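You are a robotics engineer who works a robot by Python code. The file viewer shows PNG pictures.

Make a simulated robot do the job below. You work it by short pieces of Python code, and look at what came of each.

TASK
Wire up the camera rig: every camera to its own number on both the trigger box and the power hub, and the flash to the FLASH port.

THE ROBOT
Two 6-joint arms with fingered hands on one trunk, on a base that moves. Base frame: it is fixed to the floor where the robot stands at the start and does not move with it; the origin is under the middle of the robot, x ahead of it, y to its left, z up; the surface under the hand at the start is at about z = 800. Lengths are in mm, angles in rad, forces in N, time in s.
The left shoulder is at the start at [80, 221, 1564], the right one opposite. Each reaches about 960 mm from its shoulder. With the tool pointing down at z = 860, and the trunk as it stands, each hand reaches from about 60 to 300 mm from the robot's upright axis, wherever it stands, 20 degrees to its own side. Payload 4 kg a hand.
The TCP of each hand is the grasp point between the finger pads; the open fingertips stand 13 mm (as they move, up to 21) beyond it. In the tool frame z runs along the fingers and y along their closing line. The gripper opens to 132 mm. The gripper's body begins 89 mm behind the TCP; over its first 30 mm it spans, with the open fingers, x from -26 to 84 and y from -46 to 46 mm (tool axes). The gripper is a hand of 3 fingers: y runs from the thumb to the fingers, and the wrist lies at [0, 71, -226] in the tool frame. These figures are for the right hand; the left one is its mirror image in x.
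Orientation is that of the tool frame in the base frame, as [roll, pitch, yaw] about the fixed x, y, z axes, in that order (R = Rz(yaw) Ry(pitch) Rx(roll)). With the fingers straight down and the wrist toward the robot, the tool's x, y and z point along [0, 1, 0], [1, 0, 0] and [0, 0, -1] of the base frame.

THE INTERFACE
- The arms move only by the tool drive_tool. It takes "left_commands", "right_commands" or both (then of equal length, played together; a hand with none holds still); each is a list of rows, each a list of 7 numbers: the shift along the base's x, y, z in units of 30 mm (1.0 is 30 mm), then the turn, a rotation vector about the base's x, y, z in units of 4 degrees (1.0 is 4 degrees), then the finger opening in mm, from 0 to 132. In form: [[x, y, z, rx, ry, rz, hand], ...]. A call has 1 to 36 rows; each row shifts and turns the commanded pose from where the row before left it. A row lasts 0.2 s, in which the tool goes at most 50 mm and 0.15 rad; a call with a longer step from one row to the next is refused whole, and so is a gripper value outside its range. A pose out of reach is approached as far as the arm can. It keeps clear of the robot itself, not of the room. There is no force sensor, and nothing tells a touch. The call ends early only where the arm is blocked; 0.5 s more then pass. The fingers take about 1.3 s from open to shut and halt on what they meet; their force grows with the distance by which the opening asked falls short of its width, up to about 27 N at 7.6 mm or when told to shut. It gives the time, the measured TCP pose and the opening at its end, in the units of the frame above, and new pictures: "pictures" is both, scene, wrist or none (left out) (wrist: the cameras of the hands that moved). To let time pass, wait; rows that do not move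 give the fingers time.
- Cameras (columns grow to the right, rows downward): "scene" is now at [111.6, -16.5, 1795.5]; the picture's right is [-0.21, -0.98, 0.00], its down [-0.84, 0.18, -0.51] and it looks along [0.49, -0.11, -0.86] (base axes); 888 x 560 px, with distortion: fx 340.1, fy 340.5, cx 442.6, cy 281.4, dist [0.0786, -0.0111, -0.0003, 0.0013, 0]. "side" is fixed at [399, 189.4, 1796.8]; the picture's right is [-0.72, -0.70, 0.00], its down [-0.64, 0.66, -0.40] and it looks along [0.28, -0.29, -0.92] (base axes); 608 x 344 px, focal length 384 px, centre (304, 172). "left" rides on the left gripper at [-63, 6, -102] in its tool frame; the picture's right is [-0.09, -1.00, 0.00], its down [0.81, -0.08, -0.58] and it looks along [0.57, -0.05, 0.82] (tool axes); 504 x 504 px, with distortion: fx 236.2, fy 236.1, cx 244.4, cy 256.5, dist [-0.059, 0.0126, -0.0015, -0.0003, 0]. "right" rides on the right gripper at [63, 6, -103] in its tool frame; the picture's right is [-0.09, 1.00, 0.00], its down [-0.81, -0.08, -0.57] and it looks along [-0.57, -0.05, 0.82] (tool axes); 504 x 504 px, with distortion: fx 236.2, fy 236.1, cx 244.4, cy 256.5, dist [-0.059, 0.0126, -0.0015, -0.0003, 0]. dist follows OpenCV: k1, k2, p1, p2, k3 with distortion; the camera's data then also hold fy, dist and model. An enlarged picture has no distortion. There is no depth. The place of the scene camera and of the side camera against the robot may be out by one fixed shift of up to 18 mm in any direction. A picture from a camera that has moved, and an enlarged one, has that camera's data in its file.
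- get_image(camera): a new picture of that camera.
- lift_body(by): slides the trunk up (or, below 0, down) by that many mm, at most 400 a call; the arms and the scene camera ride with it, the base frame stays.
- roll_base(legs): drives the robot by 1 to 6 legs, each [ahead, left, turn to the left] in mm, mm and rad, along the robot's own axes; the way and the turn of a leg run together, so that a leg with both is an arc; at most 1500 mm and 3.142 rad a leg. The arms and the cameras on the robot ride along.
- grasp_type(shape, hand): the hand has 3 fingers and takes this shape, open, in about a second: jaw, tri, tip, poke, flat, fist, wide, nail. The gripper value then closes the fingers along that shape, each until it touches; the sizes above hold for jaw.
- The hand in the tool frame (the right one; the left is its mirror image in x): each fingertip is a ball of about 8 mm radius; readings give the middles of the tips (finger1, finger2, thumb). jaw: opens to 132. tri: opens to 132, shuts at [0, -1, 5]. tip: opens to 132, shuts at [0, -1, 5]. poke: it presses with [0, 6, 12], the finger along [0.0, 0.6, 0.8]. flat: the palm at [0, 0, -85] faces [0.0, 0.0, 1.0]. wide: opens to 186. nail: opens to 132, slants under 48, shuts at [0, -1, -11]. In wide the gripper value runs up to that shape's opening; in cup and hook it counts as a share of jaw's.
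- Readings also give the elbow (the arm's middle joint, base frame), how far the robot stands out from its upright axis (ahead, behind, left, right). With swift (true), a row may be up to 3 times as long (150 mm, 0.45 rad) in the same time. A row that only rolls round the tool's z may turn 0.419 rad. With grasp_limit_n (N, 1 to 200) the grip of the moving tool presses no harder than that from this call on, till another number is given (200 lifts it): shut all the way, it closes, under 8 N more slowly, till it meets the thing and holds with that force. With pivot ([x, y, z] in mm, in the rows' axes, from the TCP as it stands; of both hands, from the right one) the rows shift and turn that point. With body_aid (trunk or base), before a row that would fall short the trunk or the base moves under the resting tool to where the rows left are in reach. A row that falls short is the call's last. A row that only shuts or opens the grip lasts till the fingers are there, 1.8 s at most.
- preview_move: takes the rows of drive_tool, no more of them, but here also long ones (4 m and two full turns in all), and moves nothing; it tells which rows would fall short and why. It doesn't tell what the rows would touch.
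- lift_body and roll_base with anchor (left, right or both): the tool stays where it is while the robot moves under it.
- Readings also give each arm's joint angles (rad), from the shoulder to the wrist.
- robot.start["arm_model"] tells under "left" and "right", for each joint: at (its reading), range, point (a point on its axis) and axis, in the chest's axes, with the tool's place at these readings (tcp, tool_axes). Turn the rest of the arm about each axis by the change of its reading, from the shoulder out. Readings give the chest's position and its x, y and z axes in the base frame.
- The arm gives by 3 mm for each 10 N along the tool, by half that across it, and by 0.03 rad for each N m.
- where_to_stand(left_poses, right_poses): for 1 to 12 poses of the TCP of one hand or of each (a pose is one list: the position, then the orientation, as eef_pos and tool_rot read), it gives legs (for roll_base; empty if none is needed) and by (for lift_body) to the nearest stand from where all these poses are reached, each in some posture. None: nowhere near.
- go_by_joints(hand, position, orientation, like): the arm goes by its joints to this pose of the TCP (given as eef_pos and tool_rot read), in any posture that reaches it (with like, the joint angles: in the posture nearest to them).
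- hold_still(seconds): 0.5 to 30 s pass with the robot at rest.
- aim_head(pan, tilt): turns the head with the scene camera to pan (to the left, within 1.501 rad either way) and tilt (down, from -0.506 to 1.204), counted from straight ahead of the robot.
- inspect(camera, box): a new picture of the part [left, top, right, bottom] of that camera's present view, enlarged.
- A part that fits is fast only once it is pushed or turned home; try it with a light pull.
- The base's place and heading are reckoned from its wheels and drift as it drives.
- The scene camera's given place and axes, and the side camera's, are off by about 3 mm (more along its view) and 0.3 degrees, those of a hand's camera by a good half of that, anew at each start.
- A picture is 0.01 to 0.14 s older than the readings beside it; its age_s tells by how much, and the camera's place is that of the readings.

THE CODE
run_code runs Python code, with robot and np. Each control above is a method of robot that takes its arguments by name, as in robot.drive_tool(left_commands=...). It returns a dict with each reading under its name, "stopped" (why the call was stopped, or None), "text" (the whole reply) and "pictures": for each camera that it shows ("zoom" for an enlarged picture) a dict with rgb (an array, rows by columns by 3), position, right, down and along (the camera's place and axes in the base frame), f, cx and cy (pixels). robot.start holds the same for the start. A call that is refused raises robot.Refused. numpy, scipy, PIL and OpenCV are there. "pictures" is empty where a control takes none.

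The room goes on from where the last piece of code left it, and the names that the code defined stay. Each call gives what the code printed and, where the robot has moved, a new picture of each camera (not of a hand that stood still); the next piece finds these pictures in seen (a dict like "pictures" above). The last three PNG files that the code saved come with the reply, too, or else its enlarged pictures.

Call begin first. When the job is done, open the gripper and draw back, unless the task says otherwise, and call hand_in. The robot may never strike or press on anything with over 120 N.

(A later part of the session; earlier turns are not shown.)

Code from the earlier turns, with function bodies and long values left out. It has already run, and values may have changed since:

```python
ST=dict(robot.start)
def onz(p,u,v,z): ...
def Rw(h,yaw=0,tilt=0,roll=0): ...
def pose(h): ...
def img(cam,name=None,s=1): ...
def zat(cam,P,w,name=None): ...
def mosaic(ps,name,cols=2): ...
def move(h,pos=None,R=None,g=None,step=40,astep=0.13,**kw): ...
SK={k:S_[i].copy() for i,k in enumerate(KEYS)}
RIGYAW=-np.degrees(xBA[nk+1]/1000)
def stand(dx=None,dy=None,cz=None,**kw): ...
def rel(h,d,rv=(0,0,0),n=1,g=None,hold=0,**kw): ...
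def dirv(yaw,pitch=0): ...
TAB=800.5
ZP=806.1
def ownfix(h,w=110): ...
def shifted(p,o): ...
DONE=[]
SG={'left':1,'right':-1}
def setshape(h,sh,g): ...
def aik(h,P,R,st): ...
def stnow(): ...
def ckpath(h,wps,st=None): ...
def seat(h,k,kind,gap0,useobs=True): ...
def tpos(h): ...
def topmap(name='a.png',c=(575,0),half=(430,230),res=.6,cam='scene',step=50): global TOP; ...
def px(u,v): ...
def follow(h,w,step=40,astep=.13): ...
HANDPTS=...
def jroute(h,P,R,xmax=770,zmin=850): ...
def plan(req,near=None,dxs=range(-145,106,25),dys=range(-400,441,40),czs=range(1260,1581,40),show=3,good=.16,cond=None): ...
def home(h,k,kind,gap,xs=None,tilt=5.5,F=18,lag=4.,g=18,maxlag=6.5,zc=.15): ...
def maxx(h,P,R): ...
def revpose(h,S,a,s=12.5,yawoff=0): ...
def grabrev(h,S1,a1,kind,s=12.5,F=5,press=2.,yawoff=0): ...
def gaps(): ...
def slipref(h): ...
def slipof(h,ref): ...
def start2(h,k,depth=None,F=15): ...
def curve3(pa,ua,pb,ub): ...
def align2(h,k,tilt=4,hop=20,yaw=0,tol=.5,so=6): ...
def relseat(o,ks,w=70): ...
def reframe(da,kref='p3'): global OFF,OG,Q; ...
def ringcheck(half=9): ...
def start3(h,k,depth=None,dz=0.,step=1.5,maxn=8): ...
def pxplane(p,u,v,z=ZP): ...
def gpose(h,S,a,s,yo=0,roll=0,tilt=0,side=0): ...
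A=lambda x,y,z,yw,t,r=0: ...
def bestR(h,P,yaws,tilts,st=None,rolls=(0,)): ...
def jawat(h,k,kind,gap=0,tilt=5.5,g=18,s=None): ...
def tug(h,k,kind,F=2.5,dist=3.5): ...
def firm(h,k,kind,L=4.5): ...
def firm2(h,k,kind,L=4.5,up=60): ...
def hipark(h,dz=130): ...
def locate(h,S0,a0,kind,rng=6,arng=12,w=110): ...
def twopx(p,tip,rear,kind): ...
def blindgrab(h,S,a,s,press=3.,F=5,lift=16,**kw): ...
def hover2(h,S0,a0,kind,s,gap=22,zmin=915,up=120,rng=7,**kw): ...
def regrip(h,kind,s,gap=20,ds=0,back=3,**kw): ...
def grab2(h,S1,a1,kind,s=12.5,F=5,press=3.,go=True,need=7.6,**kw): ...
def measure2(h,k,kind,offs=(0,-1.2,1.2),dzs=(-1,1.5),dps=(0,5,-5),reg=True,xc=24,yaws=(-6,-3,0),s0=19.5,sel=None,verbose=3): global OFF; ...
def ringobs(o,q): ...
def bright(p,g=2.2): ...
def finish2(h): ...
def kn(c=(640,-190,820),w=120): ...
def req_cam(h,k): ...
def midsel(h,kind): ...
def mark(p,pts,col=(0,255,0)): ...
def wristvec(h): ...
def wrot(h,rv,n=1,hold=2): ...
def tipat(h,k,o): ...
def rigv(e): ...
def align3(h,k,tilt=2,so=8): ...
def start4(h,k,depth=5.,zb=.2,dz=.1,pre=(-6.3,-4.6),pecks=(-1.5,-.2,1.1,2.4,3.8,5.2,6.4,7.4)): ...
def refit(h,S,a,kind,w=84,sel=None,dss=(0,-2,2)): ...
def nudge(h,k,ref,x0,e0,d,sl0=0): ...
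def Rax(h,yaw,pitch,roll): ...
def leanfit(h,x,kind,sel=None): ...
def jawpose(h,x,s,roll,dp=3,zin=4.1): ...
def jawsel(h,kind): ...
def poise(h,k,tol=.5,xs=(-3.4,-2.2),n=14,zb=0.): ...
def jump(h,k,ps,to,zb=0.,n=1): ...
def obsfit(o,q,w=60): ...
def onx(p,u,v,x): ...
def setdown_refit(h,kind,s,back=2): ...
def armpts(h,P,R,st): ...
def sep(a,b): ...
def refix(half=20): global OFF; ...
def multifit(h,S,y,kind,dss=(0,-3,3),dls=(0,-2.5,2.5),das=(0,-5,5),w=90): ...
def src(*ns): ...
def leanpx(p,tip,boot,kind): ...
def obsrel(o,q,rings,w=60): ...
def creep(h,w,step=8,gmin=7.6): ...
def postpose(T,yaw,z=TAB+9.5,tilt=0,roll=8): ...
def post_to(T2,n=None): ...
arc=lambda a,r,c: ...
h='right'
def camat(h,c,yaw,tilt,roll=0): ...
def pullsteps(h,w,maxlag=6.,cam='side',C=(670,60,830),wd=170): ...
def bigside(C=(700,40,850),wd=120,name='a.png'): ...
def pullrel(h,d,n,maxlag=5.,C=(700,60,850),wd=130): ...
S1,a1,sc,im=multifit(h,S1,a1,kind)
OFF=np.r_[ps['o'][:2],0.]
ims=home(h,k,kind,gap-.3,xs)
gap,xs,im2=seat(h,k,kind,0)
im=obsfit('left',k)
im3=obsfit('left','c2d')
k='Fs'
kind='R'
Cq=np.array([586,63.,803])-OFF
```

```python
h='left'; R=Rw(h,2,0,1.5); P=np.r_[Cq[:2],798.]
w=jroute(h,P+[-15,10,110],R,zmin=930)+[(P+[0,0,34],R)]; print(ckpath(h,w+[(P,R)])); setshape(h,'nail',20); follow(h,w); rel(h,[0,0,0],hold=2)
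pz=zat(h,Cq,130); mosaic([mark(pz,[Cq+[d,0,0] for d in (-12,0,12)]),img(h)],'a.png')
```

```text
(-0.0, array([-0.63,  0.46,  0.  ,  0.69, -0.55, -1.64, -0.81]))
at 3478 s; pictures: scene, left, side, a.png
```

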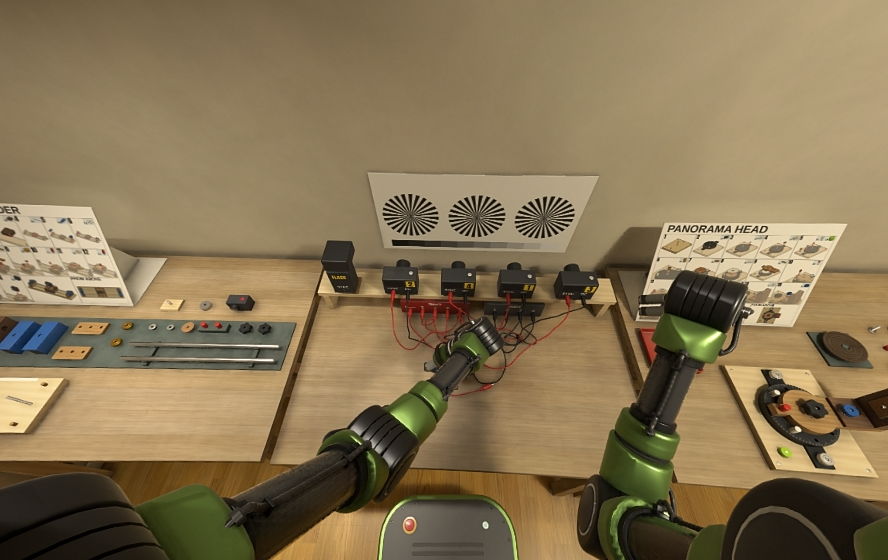

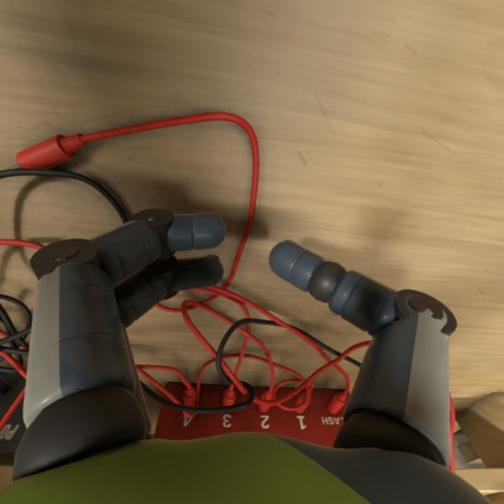

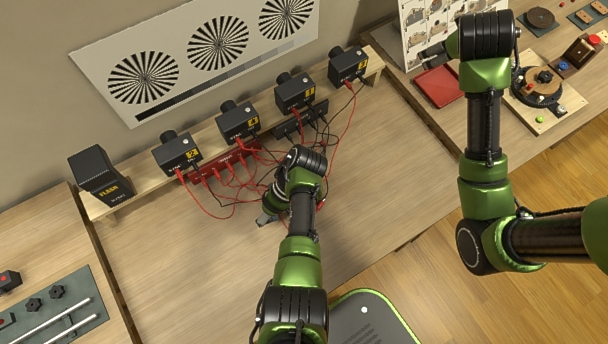

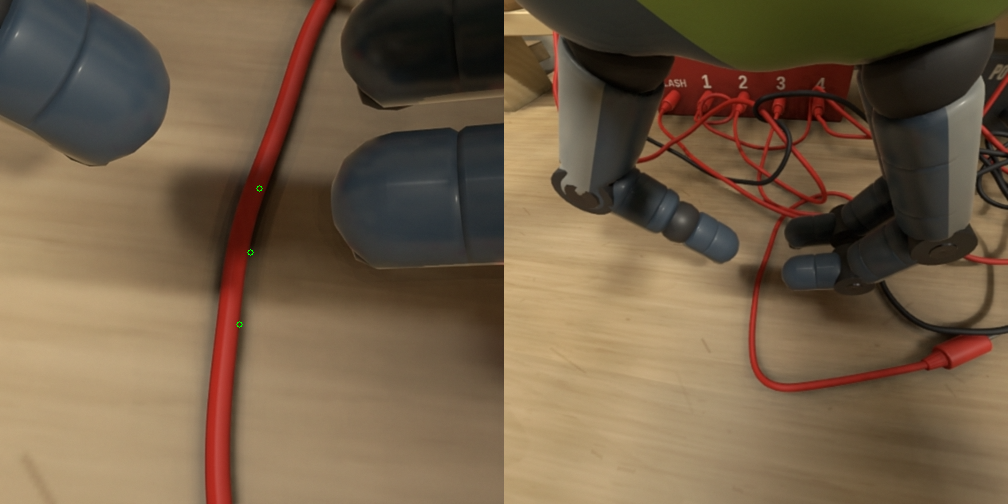

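```python
c_=onz(pz,238,252,802.5); print(c_,Cq); R=Rw(h,-2,0,1.5); P=np.r_[c_[:2],798.]-R@[0,-.3,0]; P[2]=798
move(h,P+[0,0,12],R,g=16,step=12); rel(h,[0,0,0],hold=2); d=P-tpos(h); rel(h,[d[0]*.7,d[1]*.7,d[2]-3.5],n=3,hold=3); ims=[ownfix(h)]
rel(h,[0,0,0],g=0,grasp_limit_n=6,hold=2); ims.append(ownfix(h)); rel(h,[0,0,20],n=3,hold=2); ims.append(ownfix(h)); ims.append(img(h)); mosaic(ims,'a.png',2); print(pose(h)[0],ST[h+'_finger_gap'])
```

```text
[583.65  68.53 802.5 ] [583.56  66.58 803.  ]
[584.78  68.01 814.  ] 0.0
at 3484 s; pictures: scene, left, side, a.png
```

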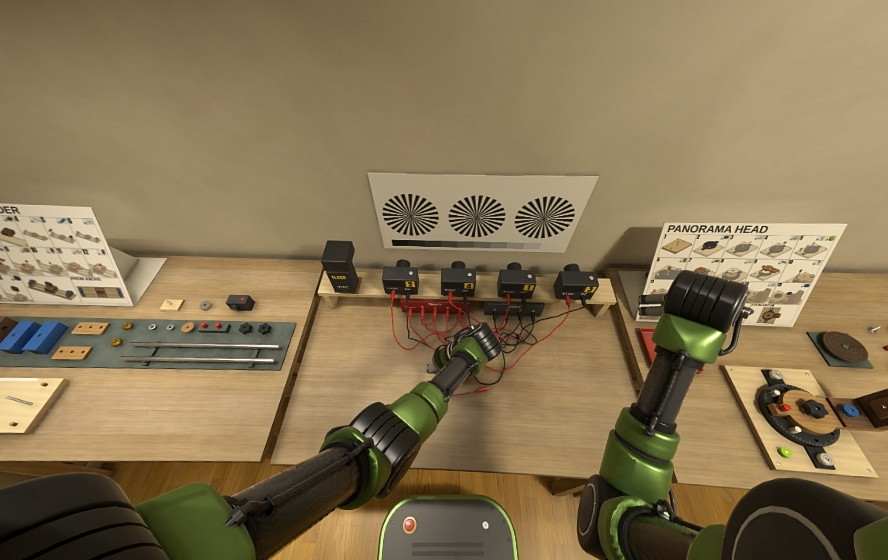

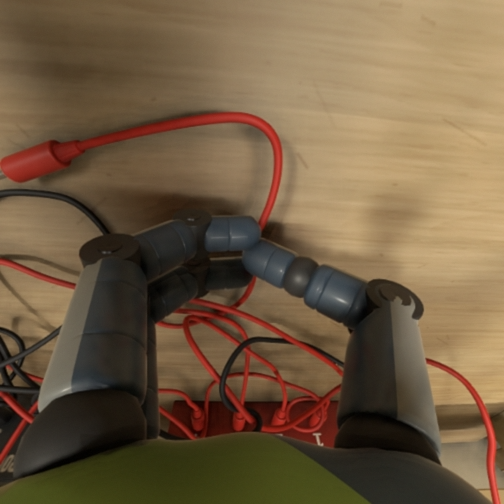

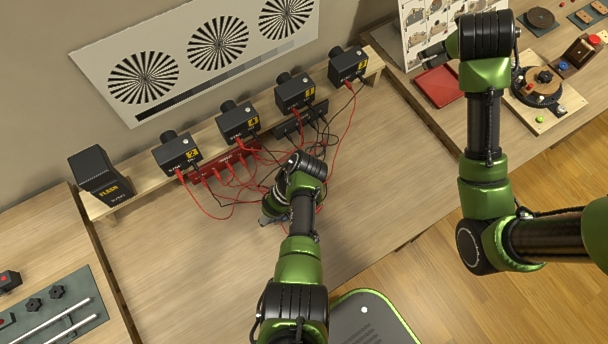

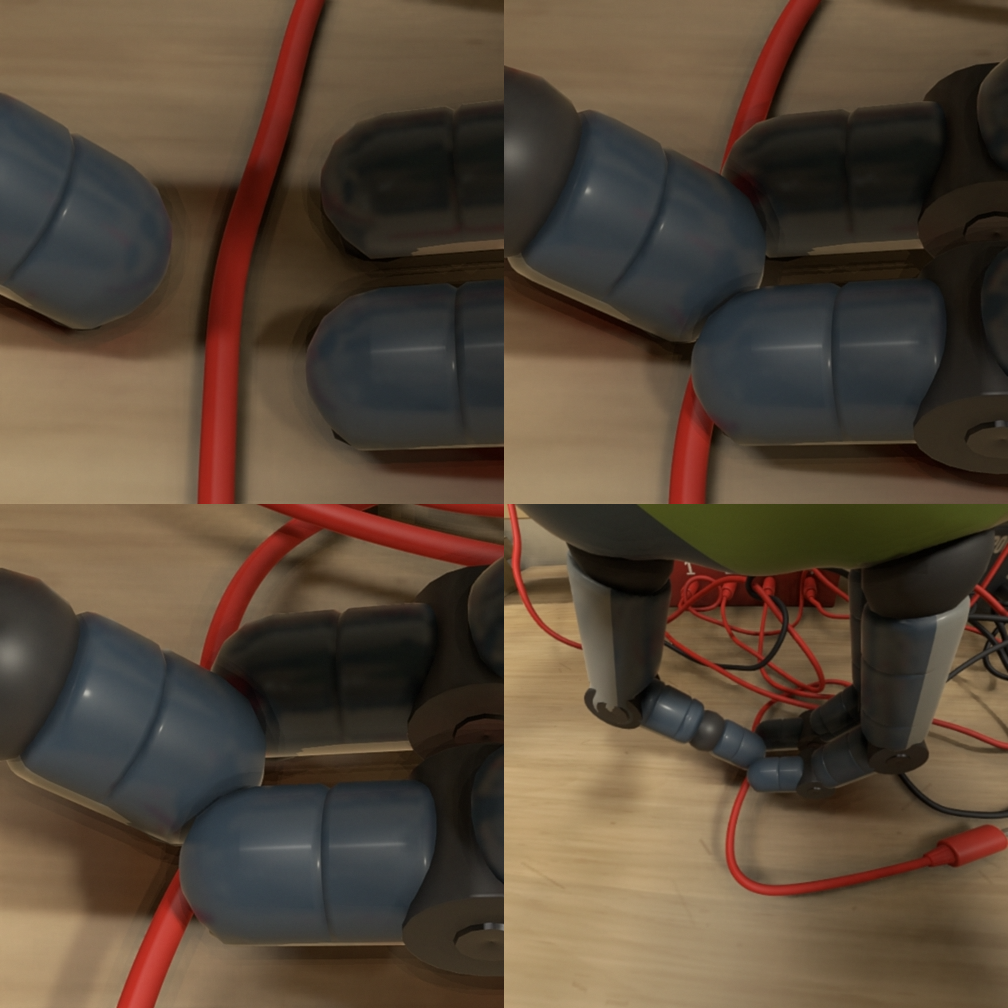

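```python
ims=[]
for a,b in [A(560,110,818,-12,4,0),A(545,160,818,-25,5,0),A(540,210,818,-35,5,0)]:
    move(h,a,b,step=10); rel(h,[0,0,0],hold=1); ims.append(zat('scene',np.array([610,70,810.]),150))
ims.append(img(h)); mosaic(ims,'a.png',2)
```

```text
at 3493 s; pictures: scene, left, side, a.png
```

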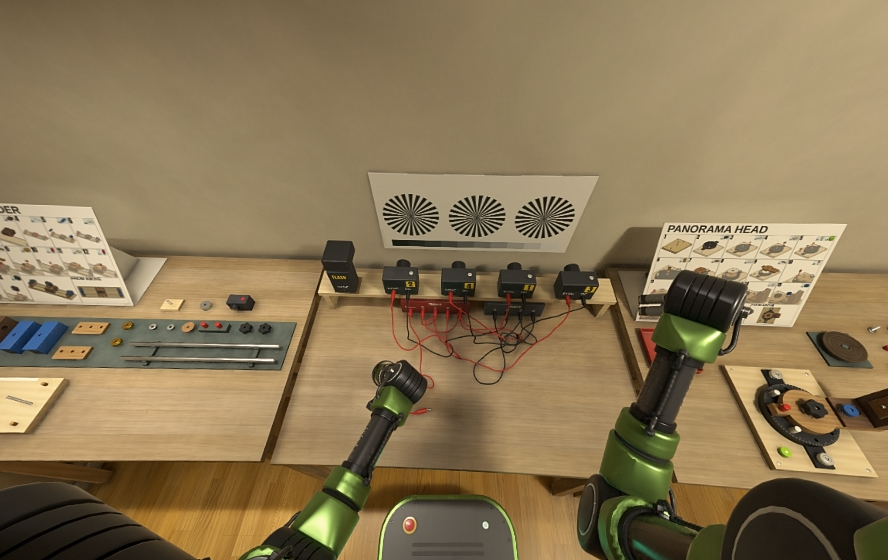

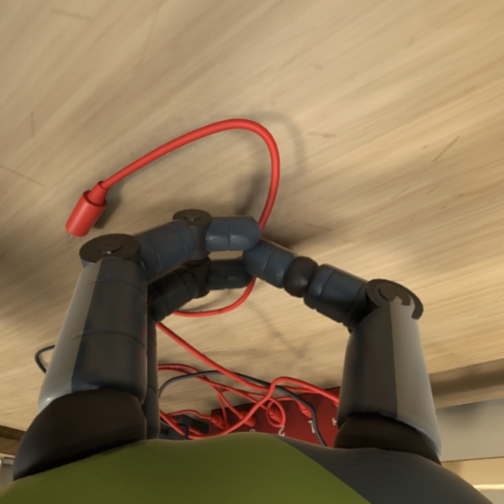

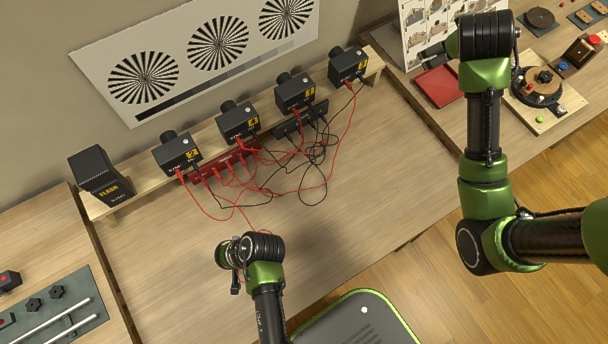

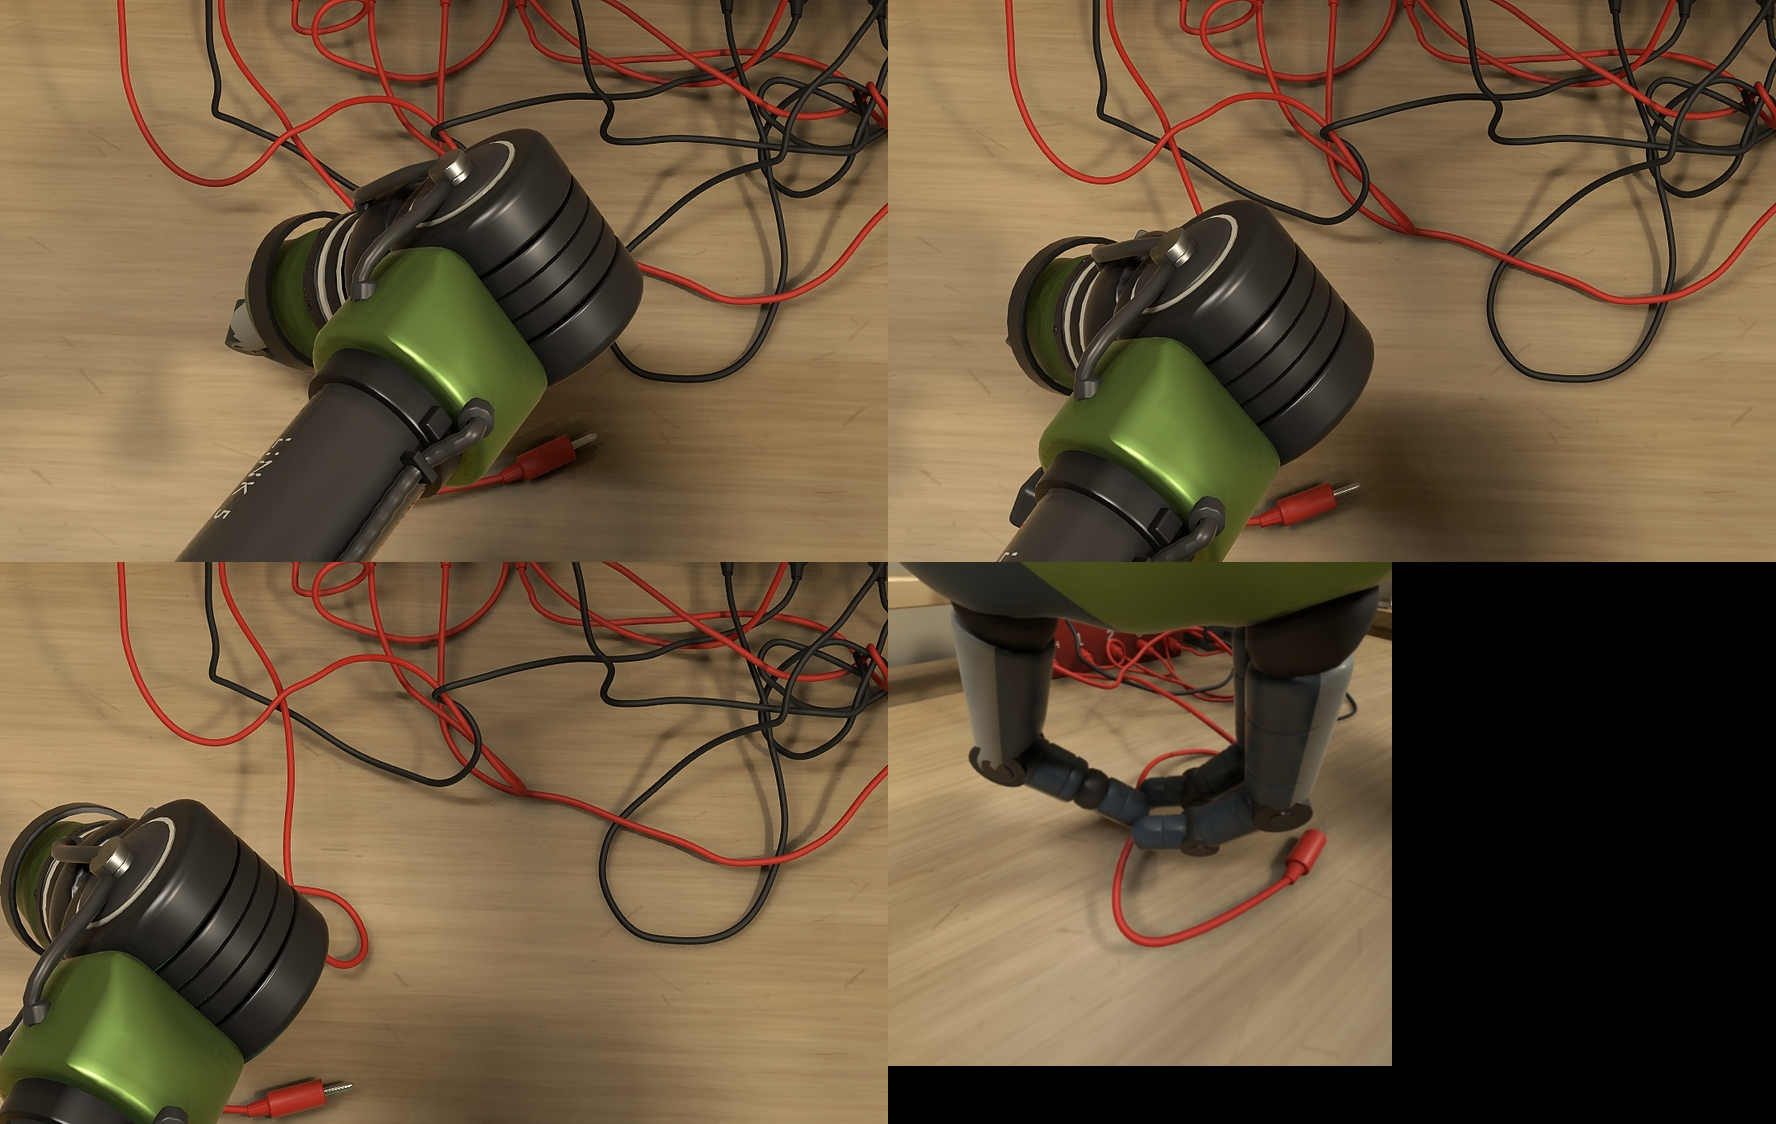

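```python
for a,b in [A(570,260,818,-20,5,0),A(600,310,815,-10,3,0),A(600,310,801,-10,0,1.5)]: move(h,a,b,step=10)
rel(h,[0,0,0],g=26,hold=3); rel(h,[0,0,50],n=3,hold=1); move(h,np.array([600,430,960.]),Rw(h,0,25,0))
topmap('a.png',c=(620,200),half=(220,180),res=.36,step=25)
```

```text
at 3504 s; pictures: scene, left, side, a.png
```

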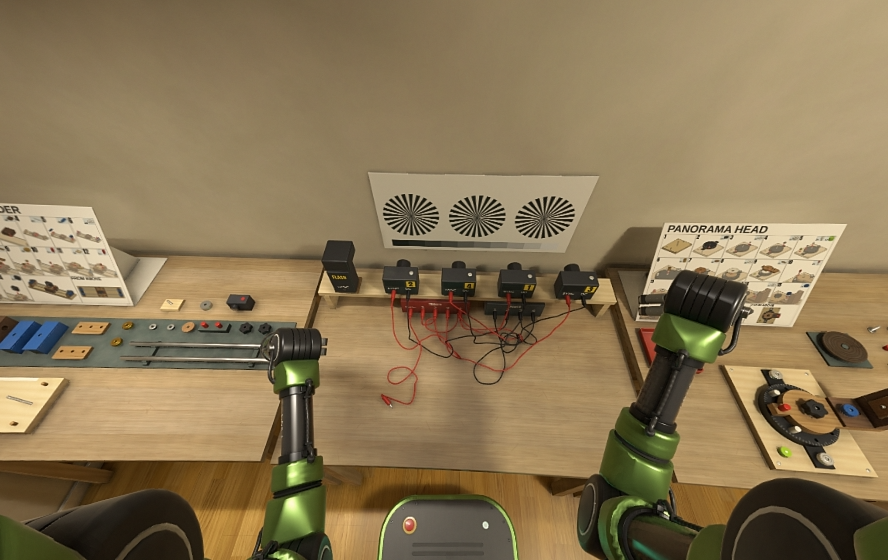

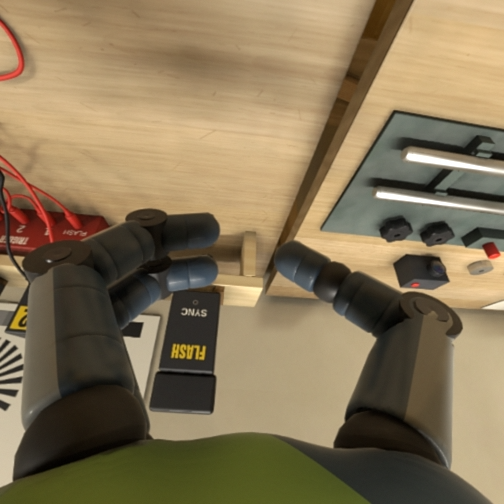

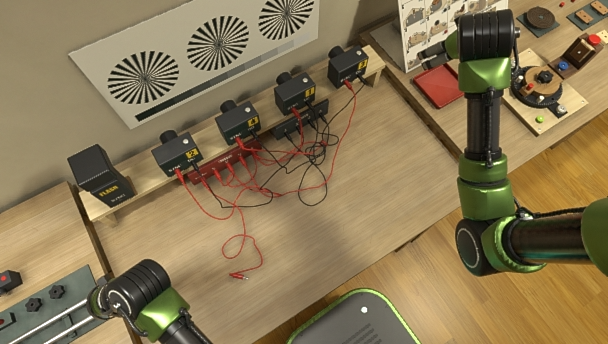

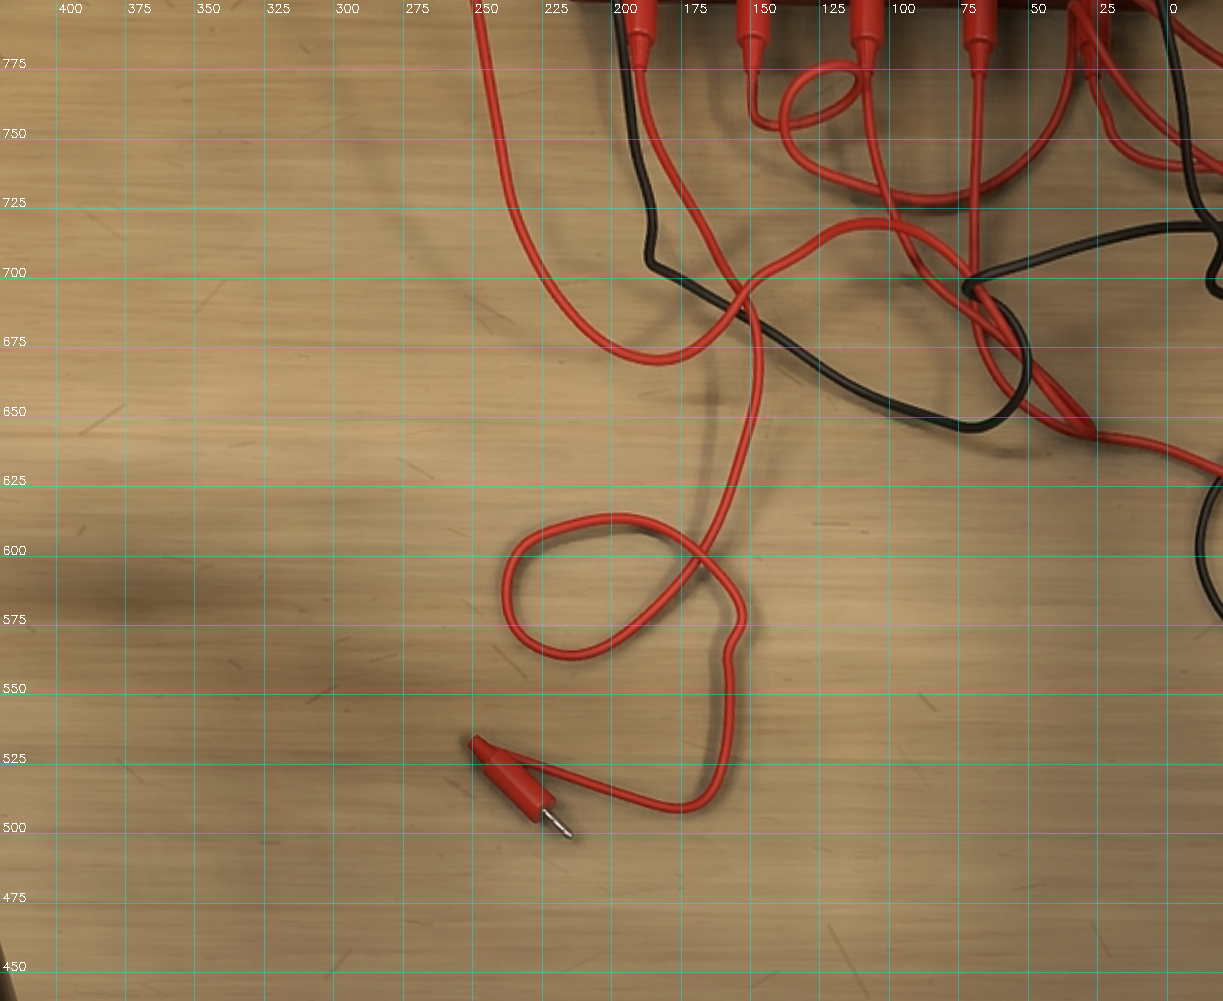

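```python
setshape(h,'jaw',110); rel(h,[0,0,0],hold=3); th=np.array(ST['left_fingertips'][2]); print(th)
for yw in (-20,0,20,40):
    print(yw,[round(float(aik(h,*postpose(T_,yw,roll=-8),stnow())[0]),2) for T_ in [(508,208),(497,245),(510,280),(535,288)]])
P,R=postpose((508,206),20,roll=-8); w=[(P+[0,30,90],R),(P+[0,0,32],R)]; print(ckpath(h,w+[(P,R)]))
```

```text
[  0.2 -63.2   3.9]
-20 [0.14, 0.07, 0.07, 0.13]
0 [0.23, 0.16, 0.16, 0.22]
20 [0.18, 0.21, 0.25, 0.27]
40 [0.1, 0.11, 0.15, 0.17]
(-0.04, array([-0.44,  0.06,  0.  ,  1.37, -0.4 , -1.82, -0.81]))
at 3507 s; pictures: scene, left, side
```

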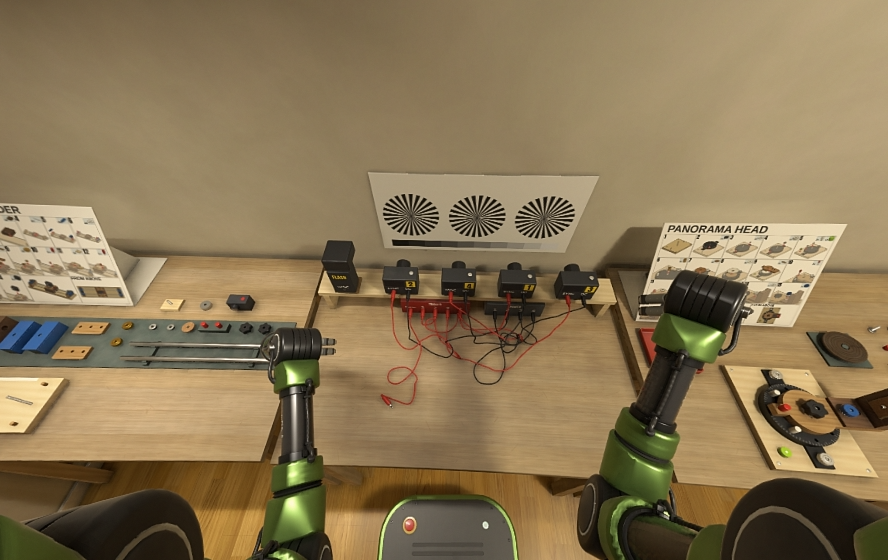

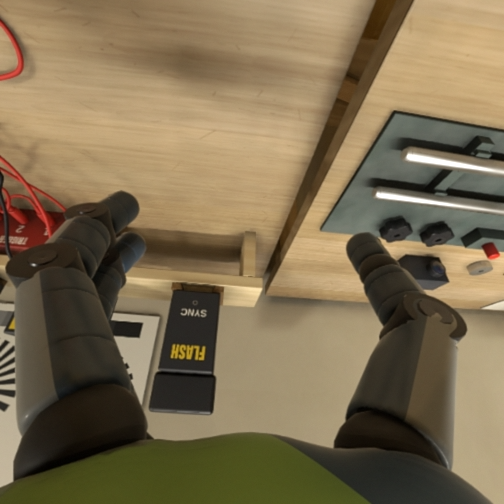

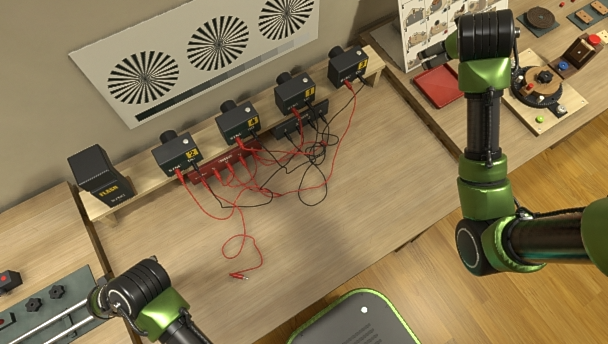

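```python
P,R=postpose((507,208),10,tilt=6,roll=-6); w=[(P+[20,60,80],Rw(h,5,15,-6)),(P+[0,0,30],R)]; print(ckpath(h,w+[(P,R)]))
follow(h,w,step=25); rel(h,[0,0,0],hold=2); T=P+R@th; z1=zat(h,T+[10,15,0],170); mosaic([mark(z1,[T,T-[0,0,4]]),img(h)],'a.png')
```

```text
(0.06, array([-0.52, -0.02,  0.  ,  1.44, -0.51, -1.75, -0.84]))
at 3511 s; pictures: scene, left, side, a.png
```

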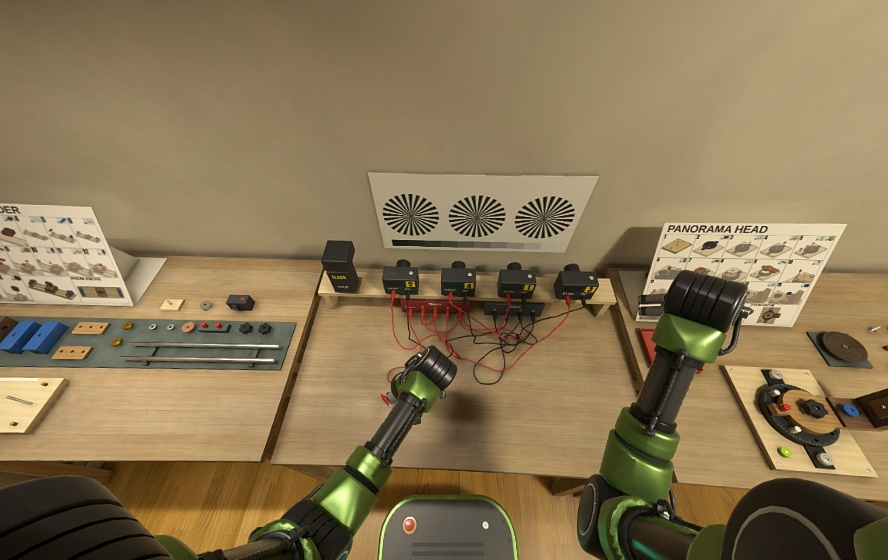

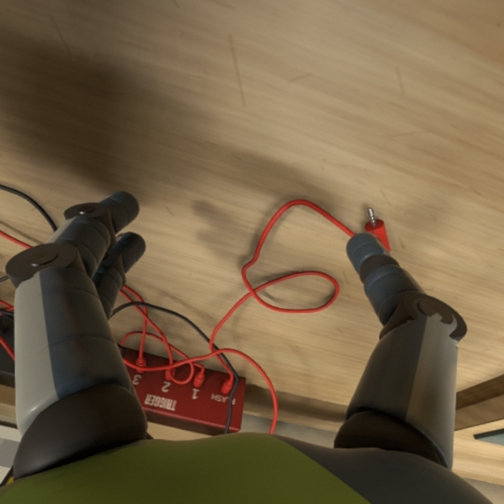

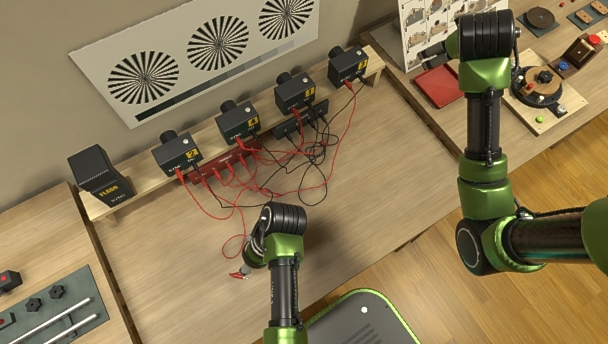

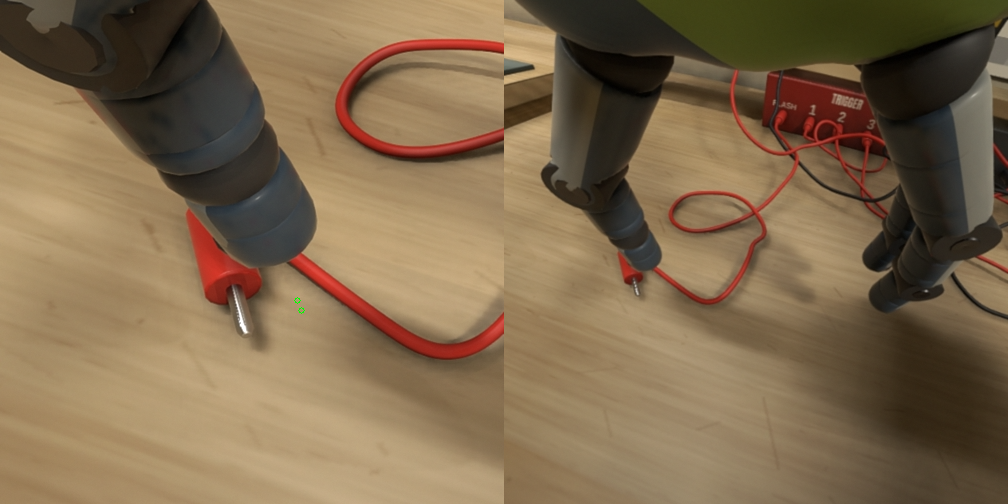

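```python
tipw=onz(z1,246,332,ZP); shw=onz(z1,235,288,ZP); print(tipw,shw); ang=-133.5; bootw=tipw-50*dirv(ang); print(bootw,T)
T0=arc(ang+13,50,bootw); print(T0)
rel(h,np.r_[T0,TAB+22]-(pose(h)[0]+pose(h)[1]@th),n=3,hold=2); post_to(T0)
ims=[zat(h,T+[10,15,0],170)]
for a_,r_ in [(ang+5,42),(ang-10,37),(ang-30,35),(ang-50,36)]: post_to(arc(a_,r_,bootw))
ims.append(zat(h,bootw+[-25,0,0],200)); ims.append(shifted(zat('scene',bootw,110),OFF)); mosaic(ims,'a.png'); print(pose(h)[0]+pose(h)[1]@th)
```

```text
[495.66 219.44 806.1 ] [504.74 228.39 806.1 ]
[530.07 255.71 806.1 ] [504.56 211.58 810.  ]
[504.7  212.63]
[495.99 257.43 810.24]
at 3517 s; pictures: scene, left, side, a.png
```

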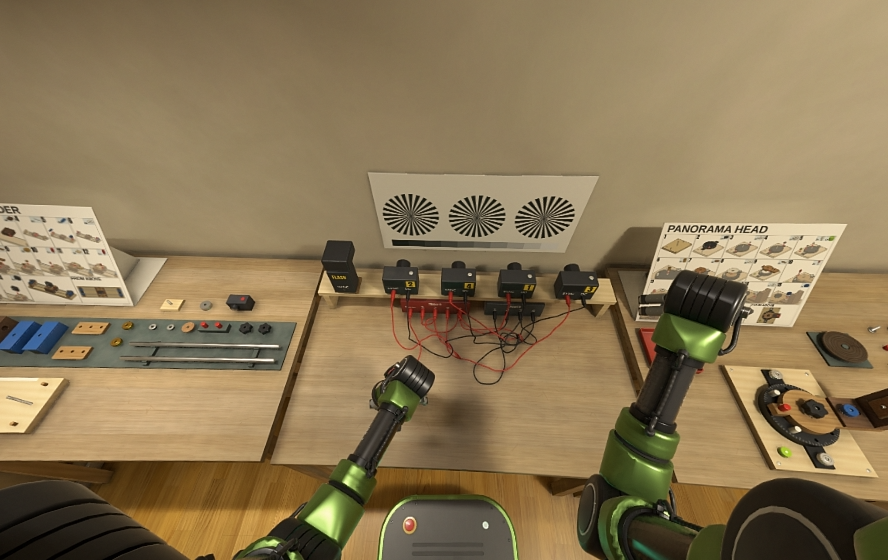

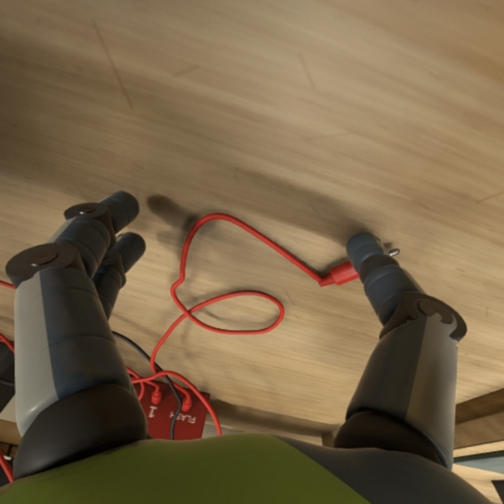

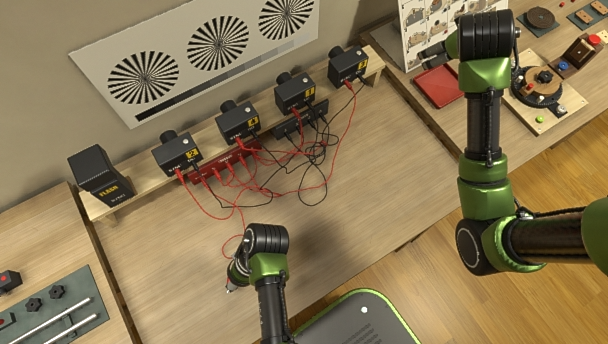

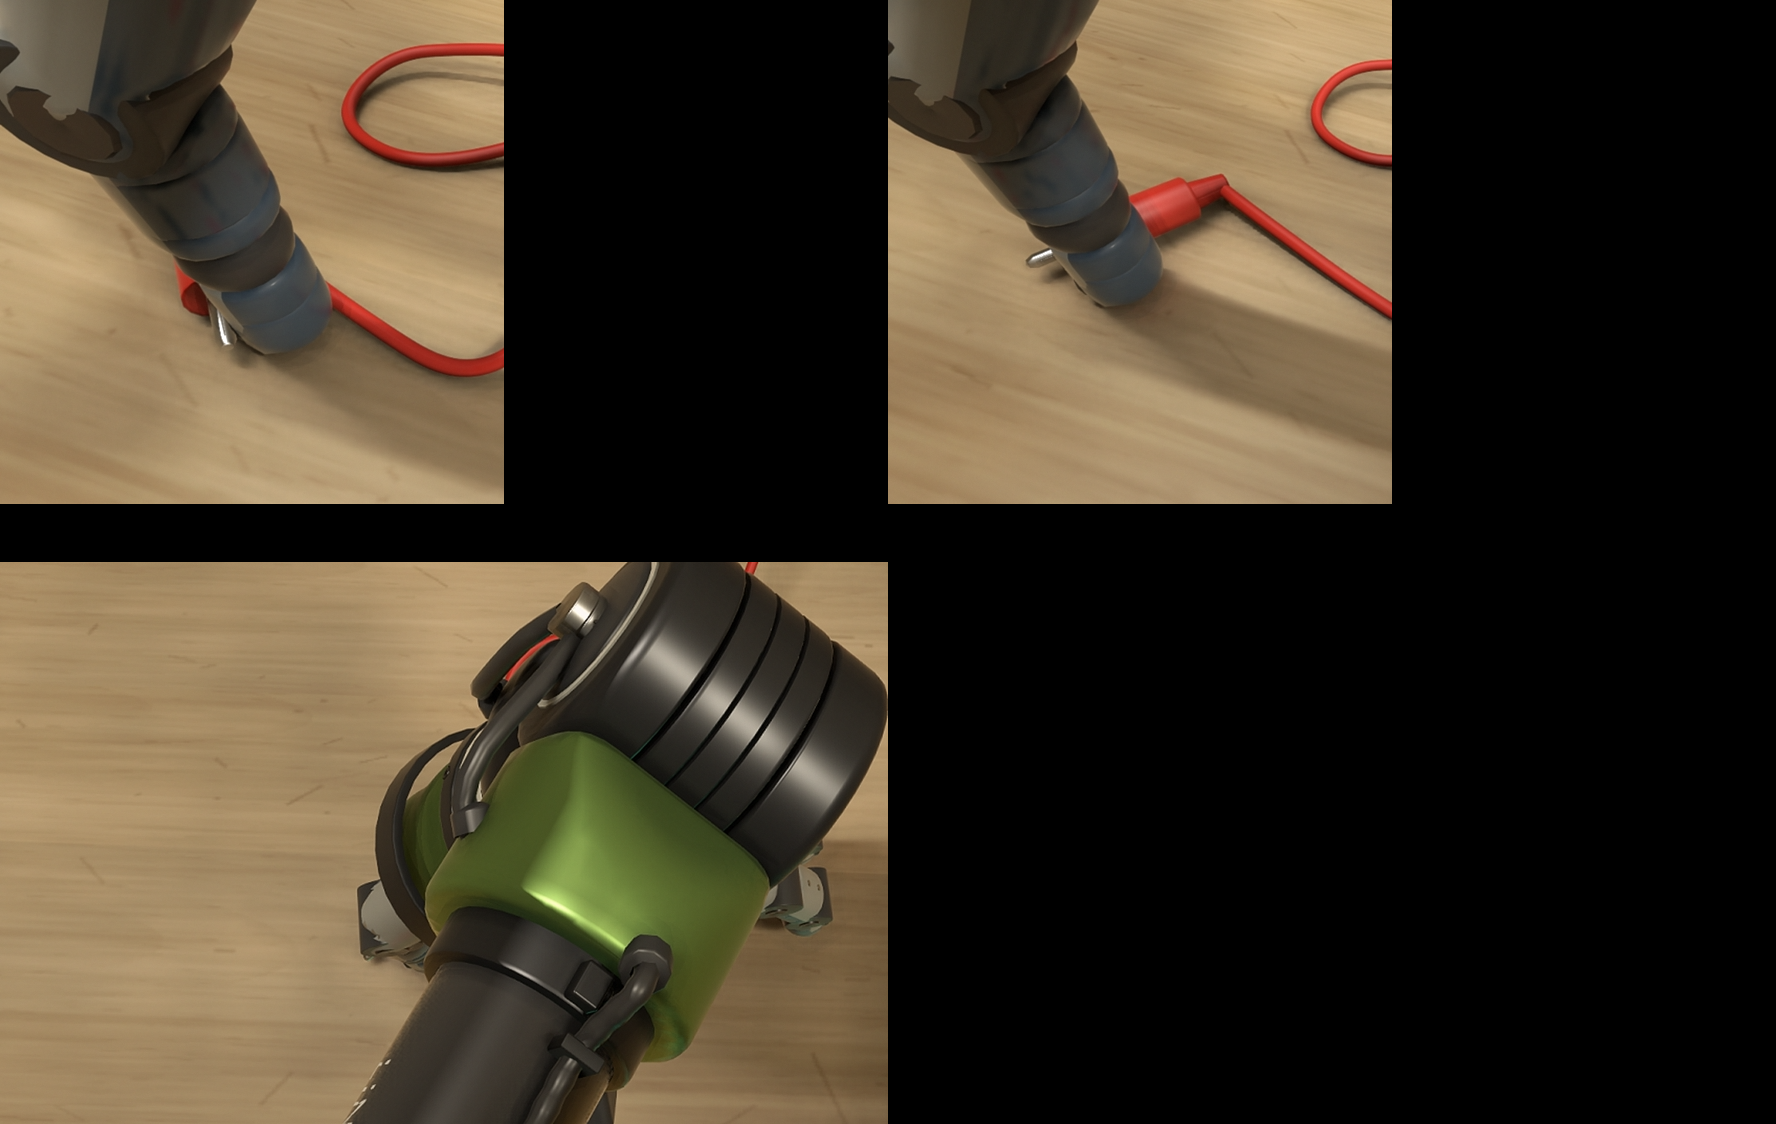

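```python
z2=ims[1]; tp_=onz(z2,1029-888,262,ZP); bootw=onz(z2,1224-888,182,ZP); u=(tp_-bootw); ang=np.degrees(np.arctan2(u[1],u[0])); print(tp_,bootw,ang,np.linalg.norm(u))
for da in (10,-5,-20,-35,-50,-62): post_to(arc(ang+da,34,bootw))
im1=zat(h,bootw+[0,20,0],200)
rel(h,[-8,3,0],n=1,hold=1); rel(h,[0,0,45],n=4); move(h,np.array([600,440,950.]),Rw(h,10,25,0),g=30)
mosaic([im1],'b.png',1); topmap('a.png',c=(600,230),half=(190,160),res=.36,step=25)
```

```text
[491.98 278.42 806.1 ] [532.14 250.88 806.1 ] 145.56097344601022 48.69235812455928
at 3526 s; pictures: scene, left, side, b.png, a.png
```

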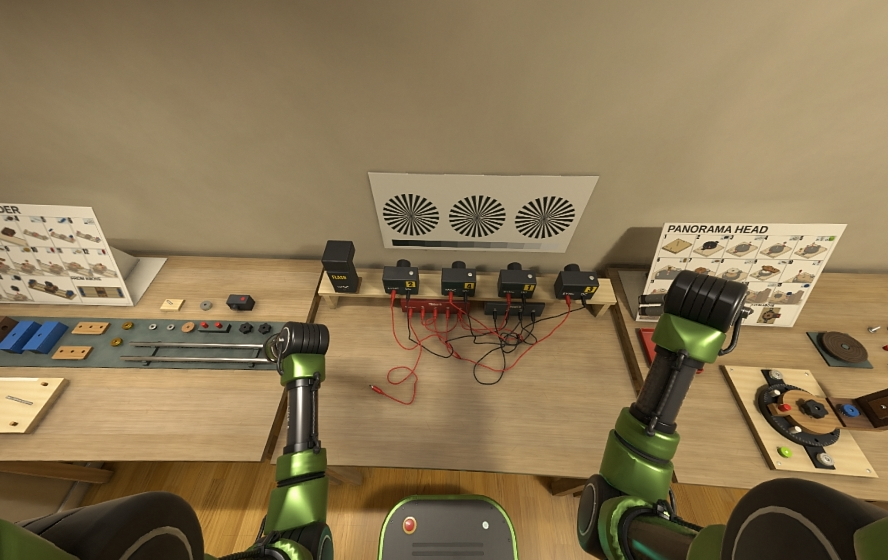

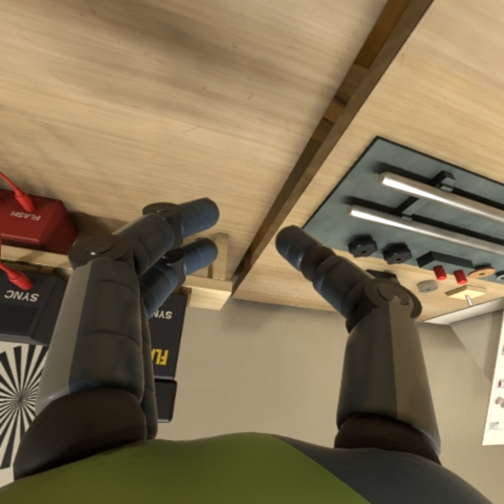

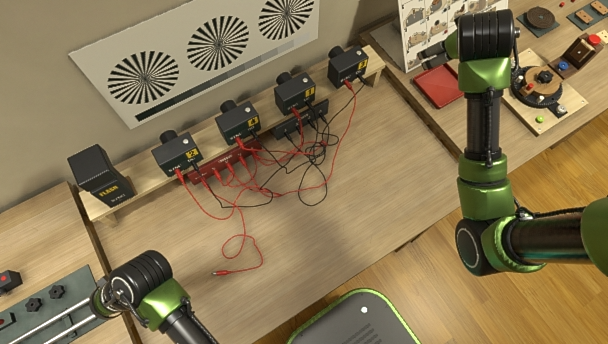

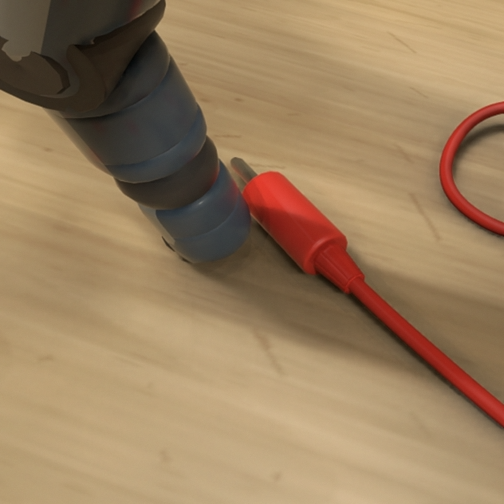

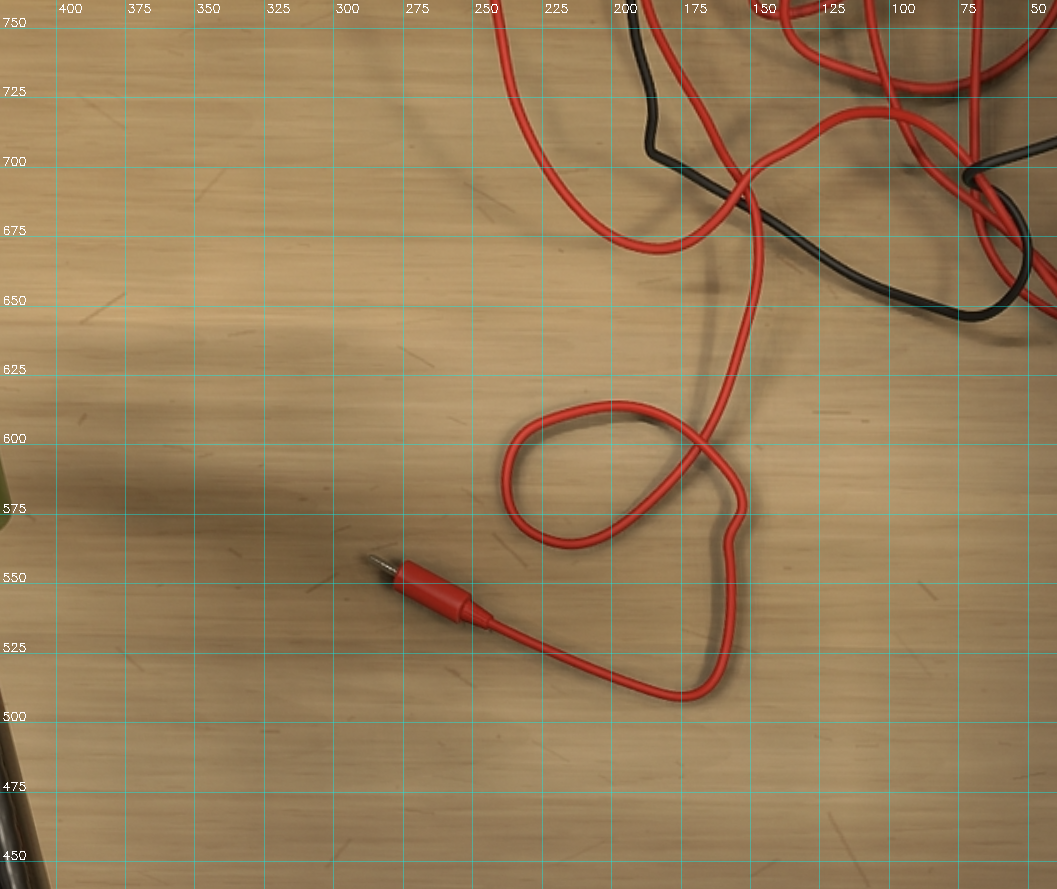

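```python
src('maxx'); print(HANDPTS.shape, SK['Fs'])
for nm,dx,dz in (('nail',23.2,-8),('jaw',23,4.4)):
  for t in (2,3,4,5,6,8):
    R=Rw('left',RIGYAW,t,0); P=SK['Fs']-R@[dx,0,dz]
    pts=HANDPTS*[1,1,1]; W=P+pts[pts[:,0]*SG['left']<50]@R.T
    print(nm,t,[ (lo,round(float(W[(W[:,2]>=lo)&(W[:,2]<hi),0].max()),1)) for lo,hi in ((900,960),(960,1010),(1010,1030),(1030,1055),(1055,1200)) if ((W[:,2]>=lo)&(W[:,2]<hi)).any()])
print(np.unique(HANDPTS.round(0),axis=0)[:60].tolist())
```

```text
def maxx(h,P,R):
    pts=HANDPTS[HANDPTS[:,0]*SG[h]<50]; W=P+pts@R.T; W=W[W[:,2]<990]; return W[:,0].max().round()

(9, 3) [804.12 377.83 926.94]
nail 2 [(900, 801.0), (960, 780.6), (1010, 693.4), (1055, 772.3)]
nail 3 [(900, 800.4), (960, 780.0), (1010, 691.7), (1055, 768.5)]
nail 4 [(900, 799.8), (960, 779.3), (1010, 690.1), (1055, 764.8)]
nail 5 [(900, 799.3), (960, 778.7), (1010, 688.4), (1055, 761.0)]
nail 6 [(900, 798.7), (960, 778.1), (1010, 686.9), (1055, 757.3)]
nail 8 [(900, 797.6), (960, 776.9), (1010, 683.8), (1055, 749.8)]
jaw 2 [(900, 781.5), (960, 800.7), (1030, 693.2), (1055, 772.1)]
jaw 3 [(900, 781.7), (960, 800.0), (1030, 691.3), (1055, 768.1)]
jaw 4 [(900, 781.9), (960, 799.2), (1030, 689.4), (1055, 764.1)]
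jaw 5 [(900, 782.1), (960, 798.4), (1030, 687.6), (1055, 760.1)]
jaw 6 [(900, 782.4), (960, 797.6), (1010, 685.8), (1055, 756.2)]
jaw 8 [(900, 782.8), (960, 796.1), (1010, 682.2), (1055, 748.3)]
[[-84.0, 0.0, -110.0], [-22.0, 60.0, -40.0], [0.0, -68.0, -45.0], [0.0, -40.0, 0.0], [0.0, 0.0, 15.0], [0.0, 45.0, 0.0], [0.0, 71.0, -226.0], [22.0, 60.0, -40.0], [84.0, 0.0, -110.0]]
at 3526 s; pictures: none, as the robot has not moved
```

```python
S0=np.array([553,277,ZP])-OFF; a0=61
P,R=gpose(h,S0,a0,14.5,tilt=4,roll=1); w=[(P+[10,40,80],Rw(h,40,12,-5)),(P+[0,0,36],R)]; print(ckpath(h,w+[(P,R)]))
setshape(h,'nail',21); follow(h,w,step=25); rel(h,[0,0,0],hold=2)
S1,a1,sc,p,im=locate(h,S0,a0,kind,rng=7); S1,a1,sc,im=multifit(h,S1,a1,kind)
if sc>1.05:
    ims=grab2(h,S1,a1,kind,s=14.5,tilt=4,roll=1,press=4.0,F=6); mosaic([im]+ims,'a.png',2)
```

```text
(-0.05, array([-0.15,  0.17,  0.  ,  1.12, -0.3 , -1.94, -0.35]))
Traceback (most recent call last):
  File "code483", line 3, in <module>
    setshape(h,'nail',21); follow(h,w,step=25); rel(h,[0,0,0],hold=2)
                           ~~~~~~^^^^^^^^^^^^^
  File "code69", line 33, in follow
    if np.linalg.norm(e)>6 or np.linalg.norm(a)>2.5: raise Exception('follow off %s %s'%(e,a))
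                                                     ^^^^^^^^^^^^^^^^^^^^^^^^^^^^^^^^^^^^^^^^^
Exception: follow off [ 4.37 10.85  6.16] [ 0.8  -2.66 -5.37]
at 3533 s; pictures: scene, left, side
```

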